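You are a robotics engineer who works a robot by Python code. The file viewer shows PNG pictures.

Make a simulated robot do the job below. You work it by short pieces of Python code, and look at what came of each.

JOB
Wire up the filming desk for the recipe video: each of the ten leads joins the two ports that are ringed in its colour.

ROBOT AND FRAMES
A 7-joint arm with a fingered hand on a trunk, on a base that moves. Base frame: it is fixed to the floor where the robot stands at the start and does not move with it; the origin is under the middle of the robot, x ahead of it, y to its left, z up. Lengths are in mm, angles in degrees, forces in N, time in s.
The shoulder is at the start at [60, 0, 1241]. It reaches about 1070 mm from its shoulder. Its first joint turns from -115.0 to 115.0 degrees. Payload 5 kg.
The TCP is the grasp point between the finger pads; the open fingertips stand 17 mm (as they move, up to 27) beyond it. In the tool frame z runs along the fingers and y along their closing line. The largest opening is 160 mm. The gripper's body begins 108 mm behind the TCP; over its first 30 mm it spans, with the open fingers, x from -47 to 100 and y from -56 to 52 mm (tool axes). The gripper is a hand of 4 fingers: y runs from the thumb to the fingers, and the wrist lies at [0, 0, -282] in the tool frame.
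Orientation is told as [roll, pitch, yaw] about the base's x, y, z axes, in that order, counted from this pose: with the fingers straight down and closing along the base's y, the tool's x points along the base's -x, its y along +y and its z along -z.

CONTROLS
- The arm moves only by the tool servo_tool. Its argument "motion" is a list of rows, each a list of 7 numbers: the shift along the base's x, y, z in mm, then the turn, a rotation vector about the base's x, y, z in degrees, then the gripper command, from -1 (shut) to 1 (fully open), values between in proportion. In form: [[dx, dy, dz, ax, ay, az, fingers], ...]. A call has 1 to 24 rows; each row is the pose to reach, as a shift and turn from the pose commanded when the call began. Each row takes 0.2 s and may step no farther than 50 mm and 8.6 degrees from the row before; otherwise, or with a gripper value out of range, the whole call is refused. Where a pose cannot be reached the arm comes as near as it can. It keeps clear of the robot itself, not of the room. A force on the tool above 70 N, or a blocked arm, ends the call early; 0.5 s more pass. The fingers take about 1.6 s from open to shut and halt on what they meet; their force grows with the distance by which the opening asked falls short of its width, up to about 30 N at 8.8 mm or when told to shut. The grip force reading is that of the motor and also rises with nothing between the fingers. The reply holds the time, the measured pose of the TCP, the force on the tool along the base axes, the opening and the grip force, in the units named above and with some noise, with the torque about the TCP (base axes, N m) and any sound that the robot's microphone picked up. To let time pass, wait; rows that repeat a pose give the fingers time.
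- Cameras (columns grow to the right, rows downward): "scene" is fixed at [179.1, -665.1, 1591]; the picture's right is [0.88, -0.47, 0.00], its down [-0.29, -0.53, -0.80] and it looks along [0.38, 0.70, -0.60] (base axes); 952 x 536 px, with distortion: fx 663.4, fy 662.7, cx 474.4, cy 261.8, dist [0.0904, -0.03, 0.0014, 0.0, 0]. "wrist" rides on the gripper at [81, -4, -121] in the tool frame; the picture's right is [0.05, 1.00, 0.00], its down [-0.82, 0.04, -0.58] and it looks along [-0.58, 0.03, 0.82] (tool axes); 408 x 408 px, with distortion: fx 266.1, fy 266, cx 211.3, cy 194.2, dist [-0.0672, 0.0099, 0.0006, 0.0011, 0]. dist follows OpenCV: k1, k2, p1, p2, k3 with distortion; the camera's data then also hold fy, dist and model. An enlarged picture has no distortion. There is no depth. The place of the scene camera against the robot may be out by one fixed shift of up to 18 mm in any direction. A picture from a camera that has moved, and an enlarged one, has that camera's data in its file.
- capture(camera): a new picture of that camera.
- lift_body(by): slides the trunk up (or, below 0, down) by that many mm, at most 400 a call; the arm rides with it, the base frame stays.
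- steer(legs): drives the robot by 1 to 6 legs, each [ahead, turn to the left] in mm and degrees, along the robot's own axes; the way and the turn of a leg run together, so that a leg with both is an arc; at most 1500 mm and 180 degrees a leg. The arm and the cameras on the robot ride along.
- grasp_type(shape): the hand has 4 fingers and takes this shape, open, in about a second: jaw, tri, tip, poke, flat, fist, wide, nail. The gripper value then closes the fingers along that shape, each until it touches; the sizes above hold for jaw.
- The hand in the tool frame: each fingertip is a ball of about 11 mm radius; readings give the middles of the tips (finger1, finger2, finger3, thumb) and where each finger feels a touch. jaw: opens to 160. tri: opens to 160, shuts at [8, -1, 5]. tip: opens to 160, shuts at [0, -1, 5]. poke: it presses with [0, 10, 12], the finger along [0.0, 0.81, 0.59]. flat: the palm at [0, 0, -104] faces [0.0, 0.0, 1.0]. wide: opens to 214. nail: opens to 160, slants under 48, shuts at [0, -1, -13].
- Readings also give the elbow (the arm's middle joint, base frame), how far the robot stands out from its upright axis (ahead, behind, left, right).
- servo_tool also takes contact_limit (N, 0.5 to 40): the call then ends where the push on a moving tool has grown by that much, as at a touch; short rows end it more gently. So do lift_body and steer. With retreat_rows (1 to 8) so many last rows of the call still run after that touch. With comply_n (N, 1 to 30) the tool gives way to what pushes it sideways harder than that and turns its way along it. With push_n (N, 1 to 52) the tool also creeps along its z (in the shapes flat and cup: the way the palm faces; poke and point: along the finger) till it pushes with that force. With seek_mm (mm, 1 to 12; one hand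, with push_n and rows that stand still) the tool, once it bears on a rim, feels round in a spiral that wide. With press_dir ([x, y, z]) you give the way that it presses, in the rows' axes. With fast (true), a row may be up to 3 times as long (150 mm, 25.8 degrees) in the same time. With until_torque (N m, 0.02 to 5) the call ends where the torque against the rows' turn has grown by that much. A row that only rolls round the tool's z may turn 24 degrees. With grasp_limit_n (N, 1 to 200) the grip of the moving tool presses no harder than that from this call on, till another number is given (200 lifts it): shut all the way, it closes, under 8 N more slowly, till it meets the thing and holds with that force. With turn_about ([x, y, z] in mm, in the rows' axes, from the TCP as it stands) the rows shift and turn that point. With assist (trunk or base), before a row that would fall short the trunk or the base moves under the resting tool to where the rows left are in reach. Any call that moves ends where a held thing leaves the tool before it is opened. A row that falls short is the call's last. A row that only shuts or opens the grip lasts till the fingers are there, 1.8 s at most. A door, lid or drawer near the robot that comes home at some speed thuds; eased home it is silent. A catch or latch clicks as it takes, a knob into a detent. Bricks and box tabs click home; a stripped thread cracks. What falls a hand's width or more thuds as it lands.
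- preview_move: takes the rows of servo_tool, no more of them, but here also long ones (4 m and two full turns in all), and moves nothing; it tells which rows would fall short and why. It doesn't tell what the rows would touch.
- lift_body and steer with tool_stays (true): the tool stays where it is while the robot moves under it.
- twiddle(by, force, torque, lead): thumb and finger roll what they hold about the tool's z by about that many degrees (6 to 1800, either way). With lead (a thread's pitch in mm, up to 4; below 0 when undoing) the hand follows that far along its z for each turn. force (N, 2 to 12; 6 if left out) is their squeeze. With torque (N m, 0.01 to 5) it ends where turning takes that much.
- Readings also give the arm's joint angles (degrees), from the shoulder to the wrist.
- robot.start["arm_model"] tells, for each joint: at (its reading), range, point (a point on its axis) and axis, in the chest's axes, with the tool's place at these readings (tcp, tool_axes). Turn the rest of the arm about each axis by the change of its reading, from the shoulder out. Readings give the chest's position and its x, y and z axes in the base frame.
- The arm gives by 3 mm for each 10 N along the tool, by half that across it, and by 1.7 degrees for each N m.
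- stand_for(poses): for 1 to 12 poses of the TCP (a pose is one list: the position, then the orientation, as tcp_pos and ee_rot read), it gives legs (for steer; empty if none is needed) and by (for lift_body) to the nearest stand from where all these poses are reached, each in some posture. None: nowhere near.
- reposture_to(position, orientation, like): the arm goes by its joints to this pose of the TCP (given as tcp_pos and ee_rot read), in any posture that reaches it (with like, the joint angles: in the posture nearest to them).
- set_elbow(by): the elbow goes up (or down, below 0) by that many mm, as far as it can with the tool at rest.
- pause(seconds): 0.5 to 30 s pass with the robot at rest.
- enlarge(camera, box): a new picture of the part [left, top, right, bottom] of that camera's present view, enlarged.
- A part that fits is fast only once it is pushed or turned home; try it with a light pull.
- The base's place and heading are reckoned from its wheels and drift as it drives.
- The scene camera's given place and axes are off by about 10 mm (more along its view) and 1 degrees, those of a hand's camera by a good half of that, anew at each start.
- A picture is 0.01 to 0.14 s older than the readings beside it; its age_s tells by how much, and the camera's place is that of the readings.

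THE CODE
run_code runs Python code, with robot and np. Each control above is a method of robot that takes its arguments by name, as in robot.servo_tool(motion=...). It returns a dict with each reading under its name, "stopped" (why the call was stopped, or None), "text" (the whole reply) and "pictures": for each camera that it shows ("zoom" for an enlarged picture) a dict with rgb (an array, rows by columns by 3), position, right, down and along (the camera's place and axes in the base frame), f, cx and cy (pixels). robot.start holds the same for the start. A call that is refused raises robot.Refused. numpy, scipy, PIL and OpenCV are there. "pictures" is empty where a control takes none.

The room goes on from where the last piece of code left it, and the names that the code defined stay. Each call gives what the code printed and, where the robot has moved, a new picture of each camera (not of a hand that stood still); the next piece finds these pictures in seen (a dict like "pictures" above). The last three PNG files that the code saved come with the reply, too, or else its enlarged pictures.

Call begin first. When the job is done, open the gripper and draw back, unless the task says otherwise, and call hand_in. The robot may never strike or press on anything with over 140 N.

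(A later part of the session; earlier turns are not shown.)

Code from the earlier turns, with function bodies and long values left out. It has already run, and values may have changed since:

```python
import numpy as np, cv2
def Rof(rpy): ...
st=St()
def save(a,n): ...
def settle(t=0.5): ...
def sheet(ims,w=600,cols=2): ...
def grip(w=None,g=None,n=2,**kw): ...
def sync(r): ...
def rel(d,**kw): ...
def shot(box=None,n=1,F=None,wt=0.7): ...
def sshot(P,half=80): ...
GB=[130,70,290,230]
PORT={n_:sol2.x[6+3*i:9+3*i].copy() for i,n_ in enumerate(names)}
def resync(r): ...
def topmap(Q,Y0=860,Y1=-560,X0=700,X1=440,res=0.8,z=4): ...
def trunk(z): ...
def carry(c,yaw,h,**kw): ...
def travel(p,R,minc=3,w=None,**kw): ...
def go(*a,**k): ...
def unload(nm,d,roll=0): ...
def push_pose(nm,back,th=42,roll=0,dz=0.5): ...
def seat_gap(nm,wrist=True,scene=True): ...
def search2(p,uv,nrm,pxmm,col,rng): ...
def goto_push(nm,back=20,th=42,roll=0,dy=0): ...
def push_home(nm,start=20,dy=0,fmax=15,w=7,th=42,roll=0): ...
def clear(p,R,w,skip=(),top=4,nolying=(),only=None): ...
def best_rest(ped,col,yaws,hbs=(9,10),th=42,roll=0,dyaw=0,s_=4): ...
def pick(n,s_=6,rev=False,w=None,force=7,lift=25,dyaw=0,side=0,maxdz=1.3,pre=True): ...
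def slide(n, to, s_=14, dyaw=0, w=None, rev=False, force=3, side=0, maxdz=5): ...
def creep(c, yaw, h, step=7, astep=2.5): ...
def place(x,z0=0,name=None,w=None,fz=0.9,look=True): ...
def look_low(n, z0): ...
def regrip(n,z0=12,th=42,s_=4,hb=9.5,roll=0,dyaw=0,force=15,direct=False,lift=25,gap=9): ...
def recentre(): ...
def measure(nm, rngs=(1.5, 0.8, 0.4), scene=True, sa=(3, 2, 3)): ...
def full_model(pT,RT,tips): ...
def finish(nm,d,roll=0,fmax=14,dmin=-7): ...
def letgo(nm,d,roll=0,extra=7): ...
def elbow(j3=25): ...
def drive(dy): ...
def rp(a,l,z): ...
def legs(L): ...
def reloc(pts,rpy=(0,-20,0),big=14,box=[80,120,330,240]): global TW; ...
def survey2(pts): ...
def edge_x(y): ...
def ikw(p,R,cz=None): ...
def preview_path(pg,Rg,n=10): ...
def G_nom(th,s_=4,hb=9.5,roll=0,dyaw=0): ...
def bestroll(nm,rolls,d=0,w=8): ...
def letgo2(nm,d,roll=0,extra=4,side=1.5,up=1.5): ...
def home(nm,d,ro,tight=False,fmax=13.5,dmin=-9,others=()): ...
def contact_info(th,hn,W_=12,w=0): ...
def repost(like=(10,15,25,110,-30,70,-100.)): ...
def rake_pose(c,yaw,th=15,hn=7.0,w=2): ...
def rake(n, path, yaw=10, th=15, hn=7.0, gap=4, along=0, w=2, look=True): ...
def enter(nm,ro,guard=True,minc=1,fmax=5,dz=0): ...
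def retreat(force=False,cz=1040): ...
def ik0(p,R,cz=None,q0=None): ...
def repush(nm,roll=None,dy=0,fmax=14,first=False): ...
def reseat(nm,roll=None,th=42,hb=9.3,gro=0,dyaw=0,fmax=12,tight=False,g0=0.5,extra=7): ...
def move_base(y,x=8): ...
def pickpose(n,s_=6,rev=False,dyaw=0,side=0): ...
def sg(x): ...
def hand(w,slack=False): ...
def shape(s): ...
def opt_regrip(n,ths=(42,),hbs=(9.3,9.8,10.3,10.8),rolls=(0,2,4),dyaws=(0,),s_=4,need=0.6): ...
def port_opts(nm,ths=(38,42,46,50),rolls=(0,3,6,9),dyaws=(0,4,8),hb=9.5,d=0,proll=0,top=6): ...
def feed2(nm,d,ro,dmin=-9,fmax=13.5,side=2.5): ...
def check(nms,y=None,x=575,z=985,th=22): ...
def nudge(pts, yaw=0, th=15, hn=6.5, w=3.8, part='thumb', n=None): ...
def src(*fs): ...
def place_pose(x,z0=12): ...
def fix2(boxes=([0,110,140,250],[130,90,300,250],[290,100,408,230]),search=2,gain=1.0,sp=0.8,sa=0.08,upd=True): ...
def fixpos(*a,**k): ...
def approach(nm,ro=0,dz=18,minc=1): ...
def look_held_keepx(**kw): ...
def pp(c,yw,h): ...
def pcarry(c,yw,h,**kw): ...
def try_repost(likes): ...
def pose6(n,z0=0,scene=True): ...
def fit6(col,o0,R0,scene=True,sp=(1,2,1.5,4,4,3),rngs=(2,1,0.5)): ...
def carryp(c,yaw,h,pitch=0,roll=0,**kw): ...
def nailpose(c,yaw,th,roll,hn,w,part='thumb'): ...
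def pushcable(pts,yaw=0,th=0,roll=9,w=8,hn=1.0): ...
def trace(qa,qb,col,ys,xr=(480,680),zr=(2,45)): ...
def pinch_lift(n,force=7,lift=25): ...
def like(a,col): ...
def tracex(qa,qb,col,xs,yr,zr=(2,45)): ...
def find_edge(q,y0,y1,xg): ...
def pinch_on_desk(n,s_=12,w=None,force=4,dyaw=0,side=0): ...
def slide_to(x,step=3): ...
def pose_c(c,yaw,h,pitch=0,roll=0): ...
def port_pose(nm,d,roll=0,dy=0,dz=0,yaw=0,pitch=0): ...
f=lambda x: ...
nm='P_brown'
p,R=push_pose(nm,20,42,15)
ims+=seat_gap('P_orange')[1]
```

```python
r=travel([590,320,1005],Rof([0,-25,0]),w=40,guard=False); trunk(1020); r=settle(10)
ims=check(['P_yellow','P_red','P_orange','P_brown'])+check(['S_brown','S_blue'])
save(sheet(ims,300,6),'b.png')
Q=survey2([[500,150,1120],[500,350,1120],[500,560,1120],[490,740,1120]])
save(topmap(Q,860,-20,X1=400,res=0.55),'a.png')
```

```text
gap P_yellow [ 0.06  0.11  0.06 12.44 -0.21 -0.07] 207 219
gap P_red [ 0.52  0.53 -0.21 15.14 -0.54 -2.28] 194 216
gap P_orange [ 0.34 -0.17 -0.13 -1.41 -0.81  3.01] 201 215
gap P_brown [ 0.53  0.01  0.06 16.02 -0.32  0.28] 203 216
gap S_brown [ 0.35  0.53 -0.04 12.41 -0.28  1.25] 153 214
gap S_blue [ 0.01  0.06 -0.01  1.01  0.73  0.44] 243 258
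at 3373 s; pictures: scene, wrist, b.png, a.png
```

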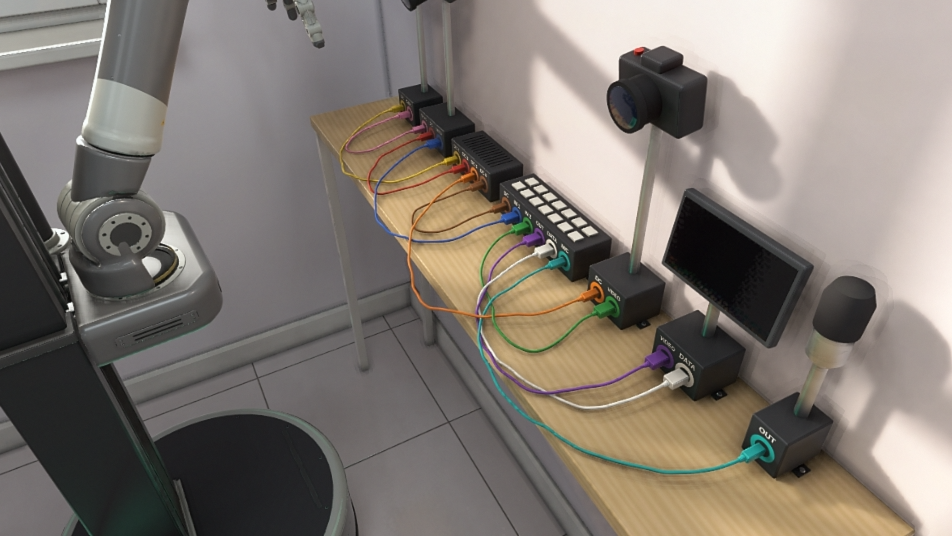

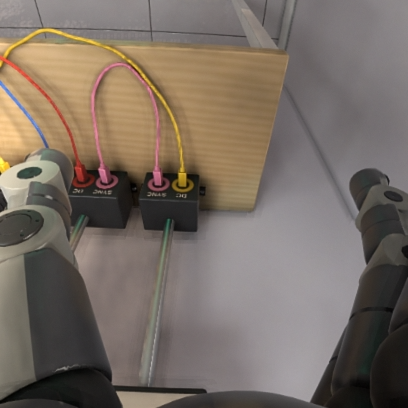

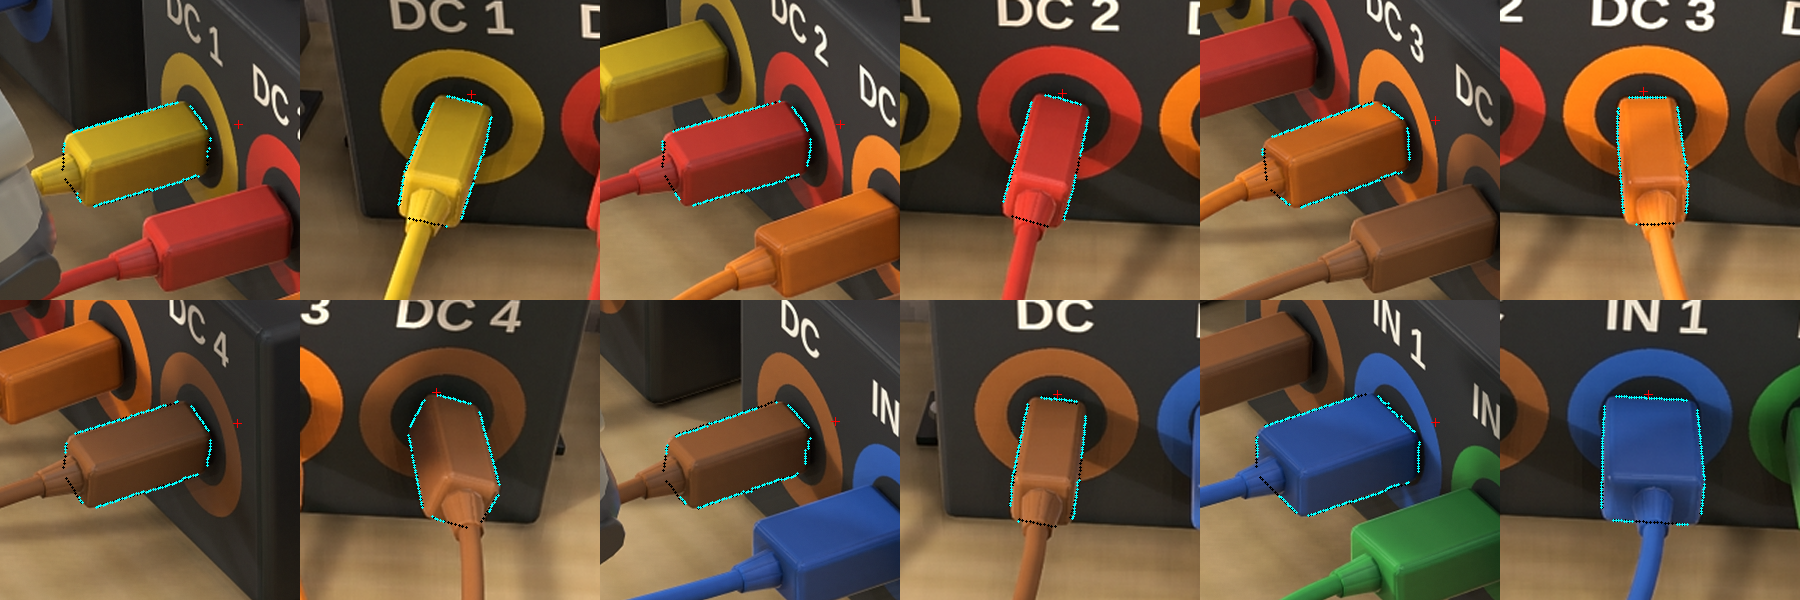

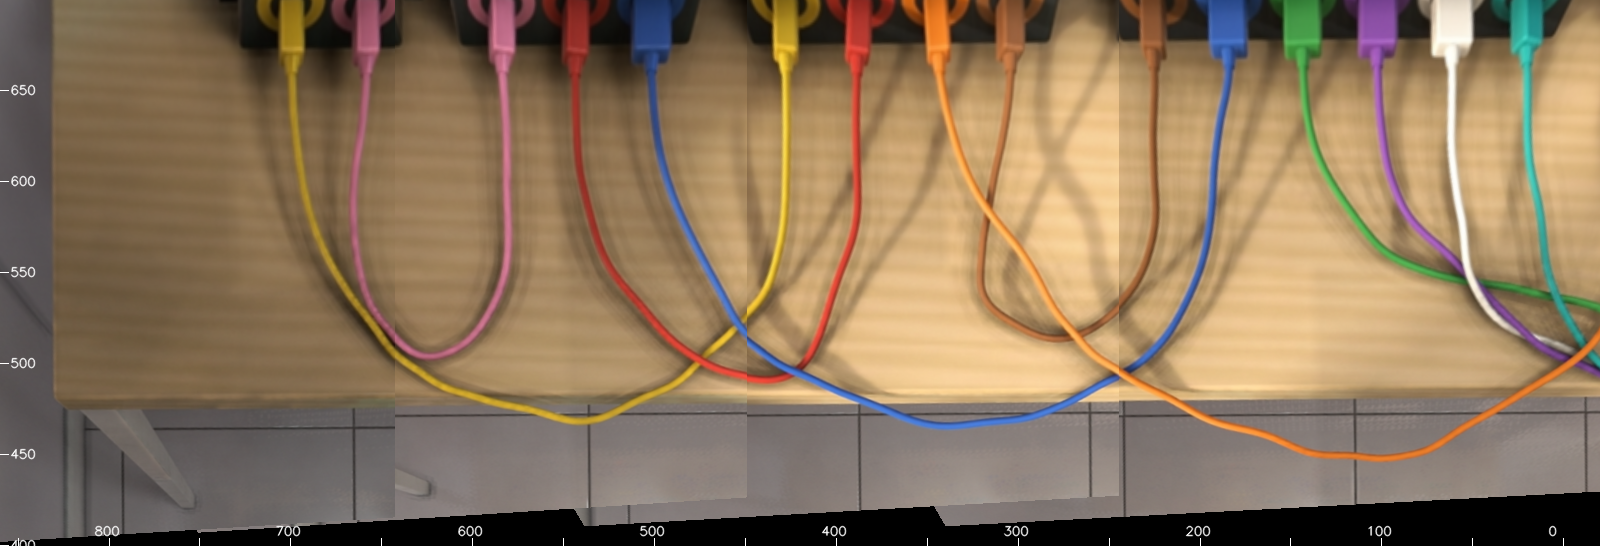

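```python
r=travel([430,500,1180],Rof([0,0,0]),w=160,guard=False); r=travel([340,400,1200],Rof([0,0,0]),w=160,guard=False); r=settle(8)
print(r['tcp_pos'],r['grip_width'],r['mean force'],r.get('heard'),r['stands out'])
ims=[sshot(np.array([630,560,905.]),130)['rgb'],sshot(np.array([630,300,905.]),130)['rgb'],sshot(np.array([620,40,905.]),130)['rgb'],sshot(np.array([620,-270,905.]),150)['rgb']]
save(sheet(ims,900,2),'a.png')
for n_ in PORT:
    x,_=seat_gap(n_,wrist=False)
```

```text
err [30.82 29.29 -4.69] 0.14
t 3377.1 tcp [380.4, 421.8, 1195.3] rot [0.1, -0.1, -1.5] F [-0.7, 1.3, 0.7] M [-0.01, -0.04, 0.02] w 159.1 gf 0.1 stop None
clock: 3377.1
tcp_pos: [380.4, 421.8, 1195.3]
ee_rot: [0.1, -0.1, -1.5]
wrist_force: [-0.7, 1.3, 0.7]
moment: [-0.01, -0.04, 0.02]
grip_width: 159
Traceback (most recent call last):
  File "code412", line 1, in <module>
    r=travel([430,500,1180],Rof([0,0,0]),w=160,guard=False); r=travel([340,400,1200],Rof([0,0,0]),w=160,guard=False); r=settle(8)
                                                               ~~~~~~^^^^^^^^^^^^^^^^^^^^^^^^^^^^^^^^^^^^^^^^^^^^^^^
  File "code52", line 10, in travel
    return _travel(p,R,**kw)
  File "code34", line 10, in travel
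    if np.linalg.norm(np.array(r['tcp_pos'])-st.p)>8: raise RuntimeError('short '+str(j))
                                                      ^^^^^^^^^^^^^^^^^^^^^^^^^^^^^^^^^^^
RuntimeError: short [25.8, -18.1, 27.3, 100.5, -31.1, 117.5, -124.2]
at 3377 s; pictures: scene, wrist
```

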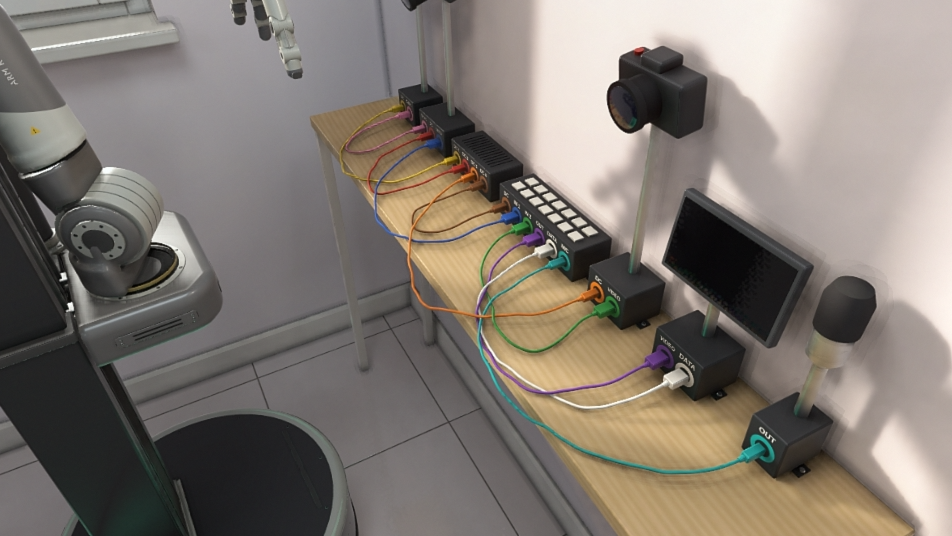

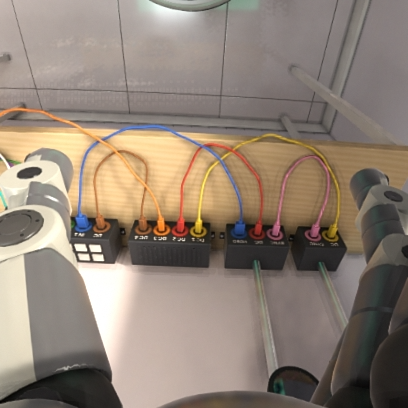

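```python
r=settle(0.5); resync(r); sync(settle(0.5)); r=rel([15,10,0]); r=settle(8)
print(r['tcp_pos'],r['grip_width'],r['mean force'],r.get('heard'))
ims=[sshot(np.array([630,560,905.]),130)['rgb'],sshot(np.array([630,300,905.]),130)['rgb'],sshot(np.array([620,40,905.]),130)['rgb'],sshot(np.array([620,-270,905.]),150)['rgb']]
st.roll['S_brown']=4
for n_ in PORT:
    x,_=seat_gap(n_,wrist=False)
save(sheet(ims,900,2),'a.png'); print(len(PORT))
```

```text
[396.3, 433.6, 1194.3] 159.1 [0.0, 0.04, -0.06] None
gap L_yellow [0.36 0.11 0.23 2.52 0.44 0.42] 113 117
gap L_pink [ 0.23 -0.02  0.03  5.1  -0.34  0.1 ] 115 119
gap A_pink [ 0.19  0.04  0.09 14.23 -0.4   0.13] 118 120
gap A_red [ 0.55  0.05  0.08 11.37 -1.55  0.54] 113 119
gap A_blue [ 0.14  0.14  0.28  0.43 -0.17  0.89] 116 134
gap P_yellow [ 0.01  0.06  0.07 12.42 -0.06  0.08] 116 118
gap P_red [ 0.89  0.06  0.11 14.19  0.2  -0.97] 99 119
gap P_orange [ 0.19 -0.17 -0.21 -1.03 -1.62  1.48] 105 116
gap P_brown [ 0.45 -0.02  0.03 13.03 -0.37 -0.08] 106 118
gap S_brown [ 0.31  0.11  0.06  3.82 -0.18  0.54] 81 117
gap S_blue [0.08 0.05 0.09 0.93 0.7  0.64] 121 136
gap S_green [ 0.45  0.08  0.12 -1.29  0.11  0.6 ] 123 135
gap S_purple [ 0.17 -0.    0.02  0.25 -0.25  0.08] 128 137
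gap S_white [ 0.06  0.1   0.17  2.26 -0.13 -0.11] 121 138
gap S_teal [ 0.    0.06  0.07 19.97  0.29 -0.02] 109 116
gap B_orange [ 0.    0.08  0.09 14.49 -0.04  0.11] 115 115
gap B_green [ 0.41  0.09  0.03  0.08 -0.2  -0.7 ] 123 141
gap M_purple [ 0.08  0.15  0.04 -0.97  0.2   0.42] 136 140
gap M_white [ 0.26 -0.19  0.1   0.6  -1.13  0.11] 140 140
gap X_teal [ 0.17  0.09  0.01  5.31  0.28 -0.33] 114 114
20
at 3387 s; pictures: scene, wrist, a.png
```

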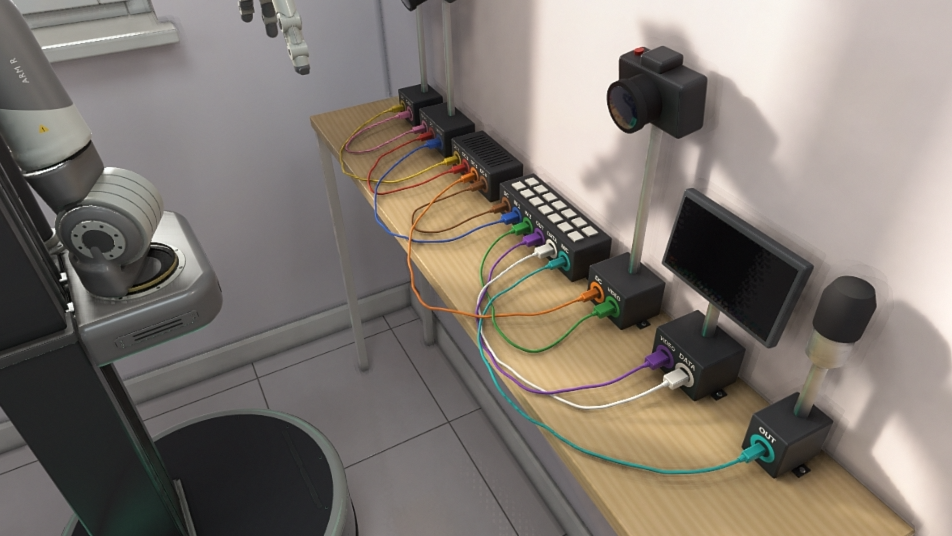

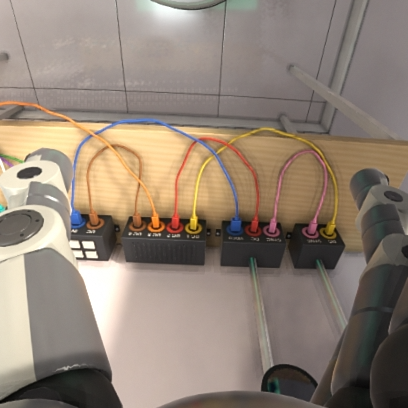

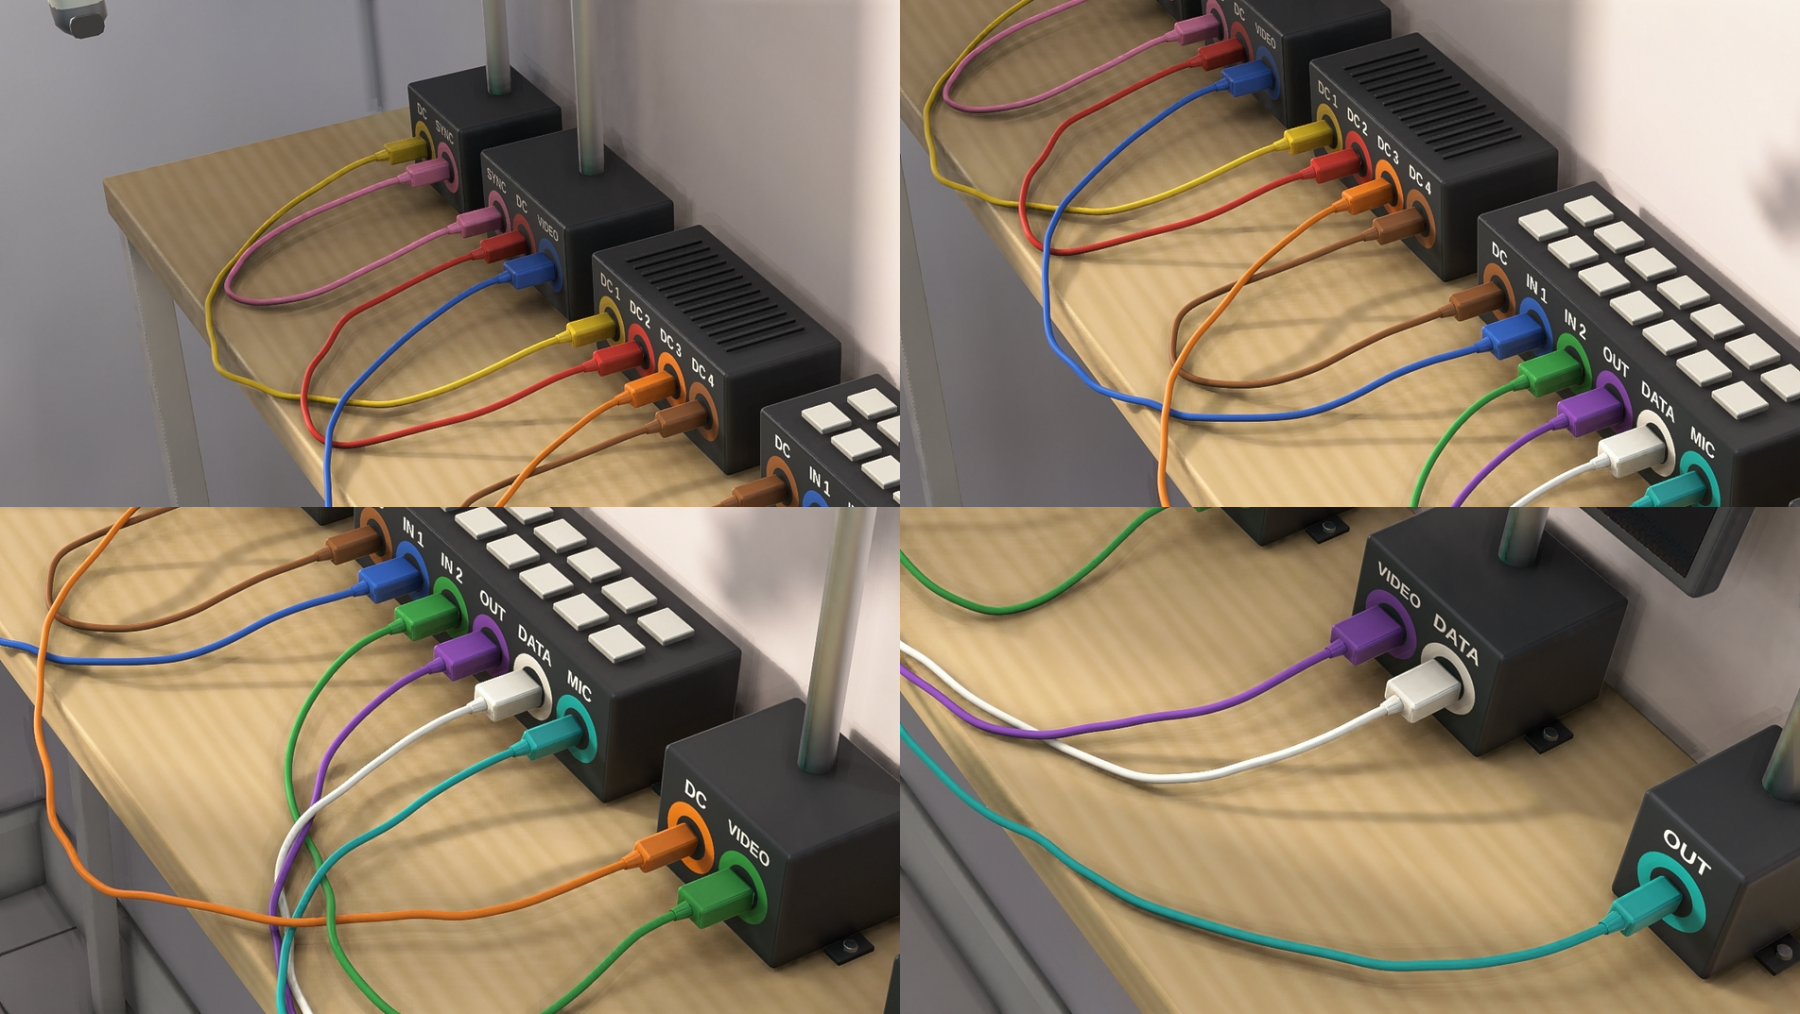

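Request:
hand_in()

```text
Handed in.
```

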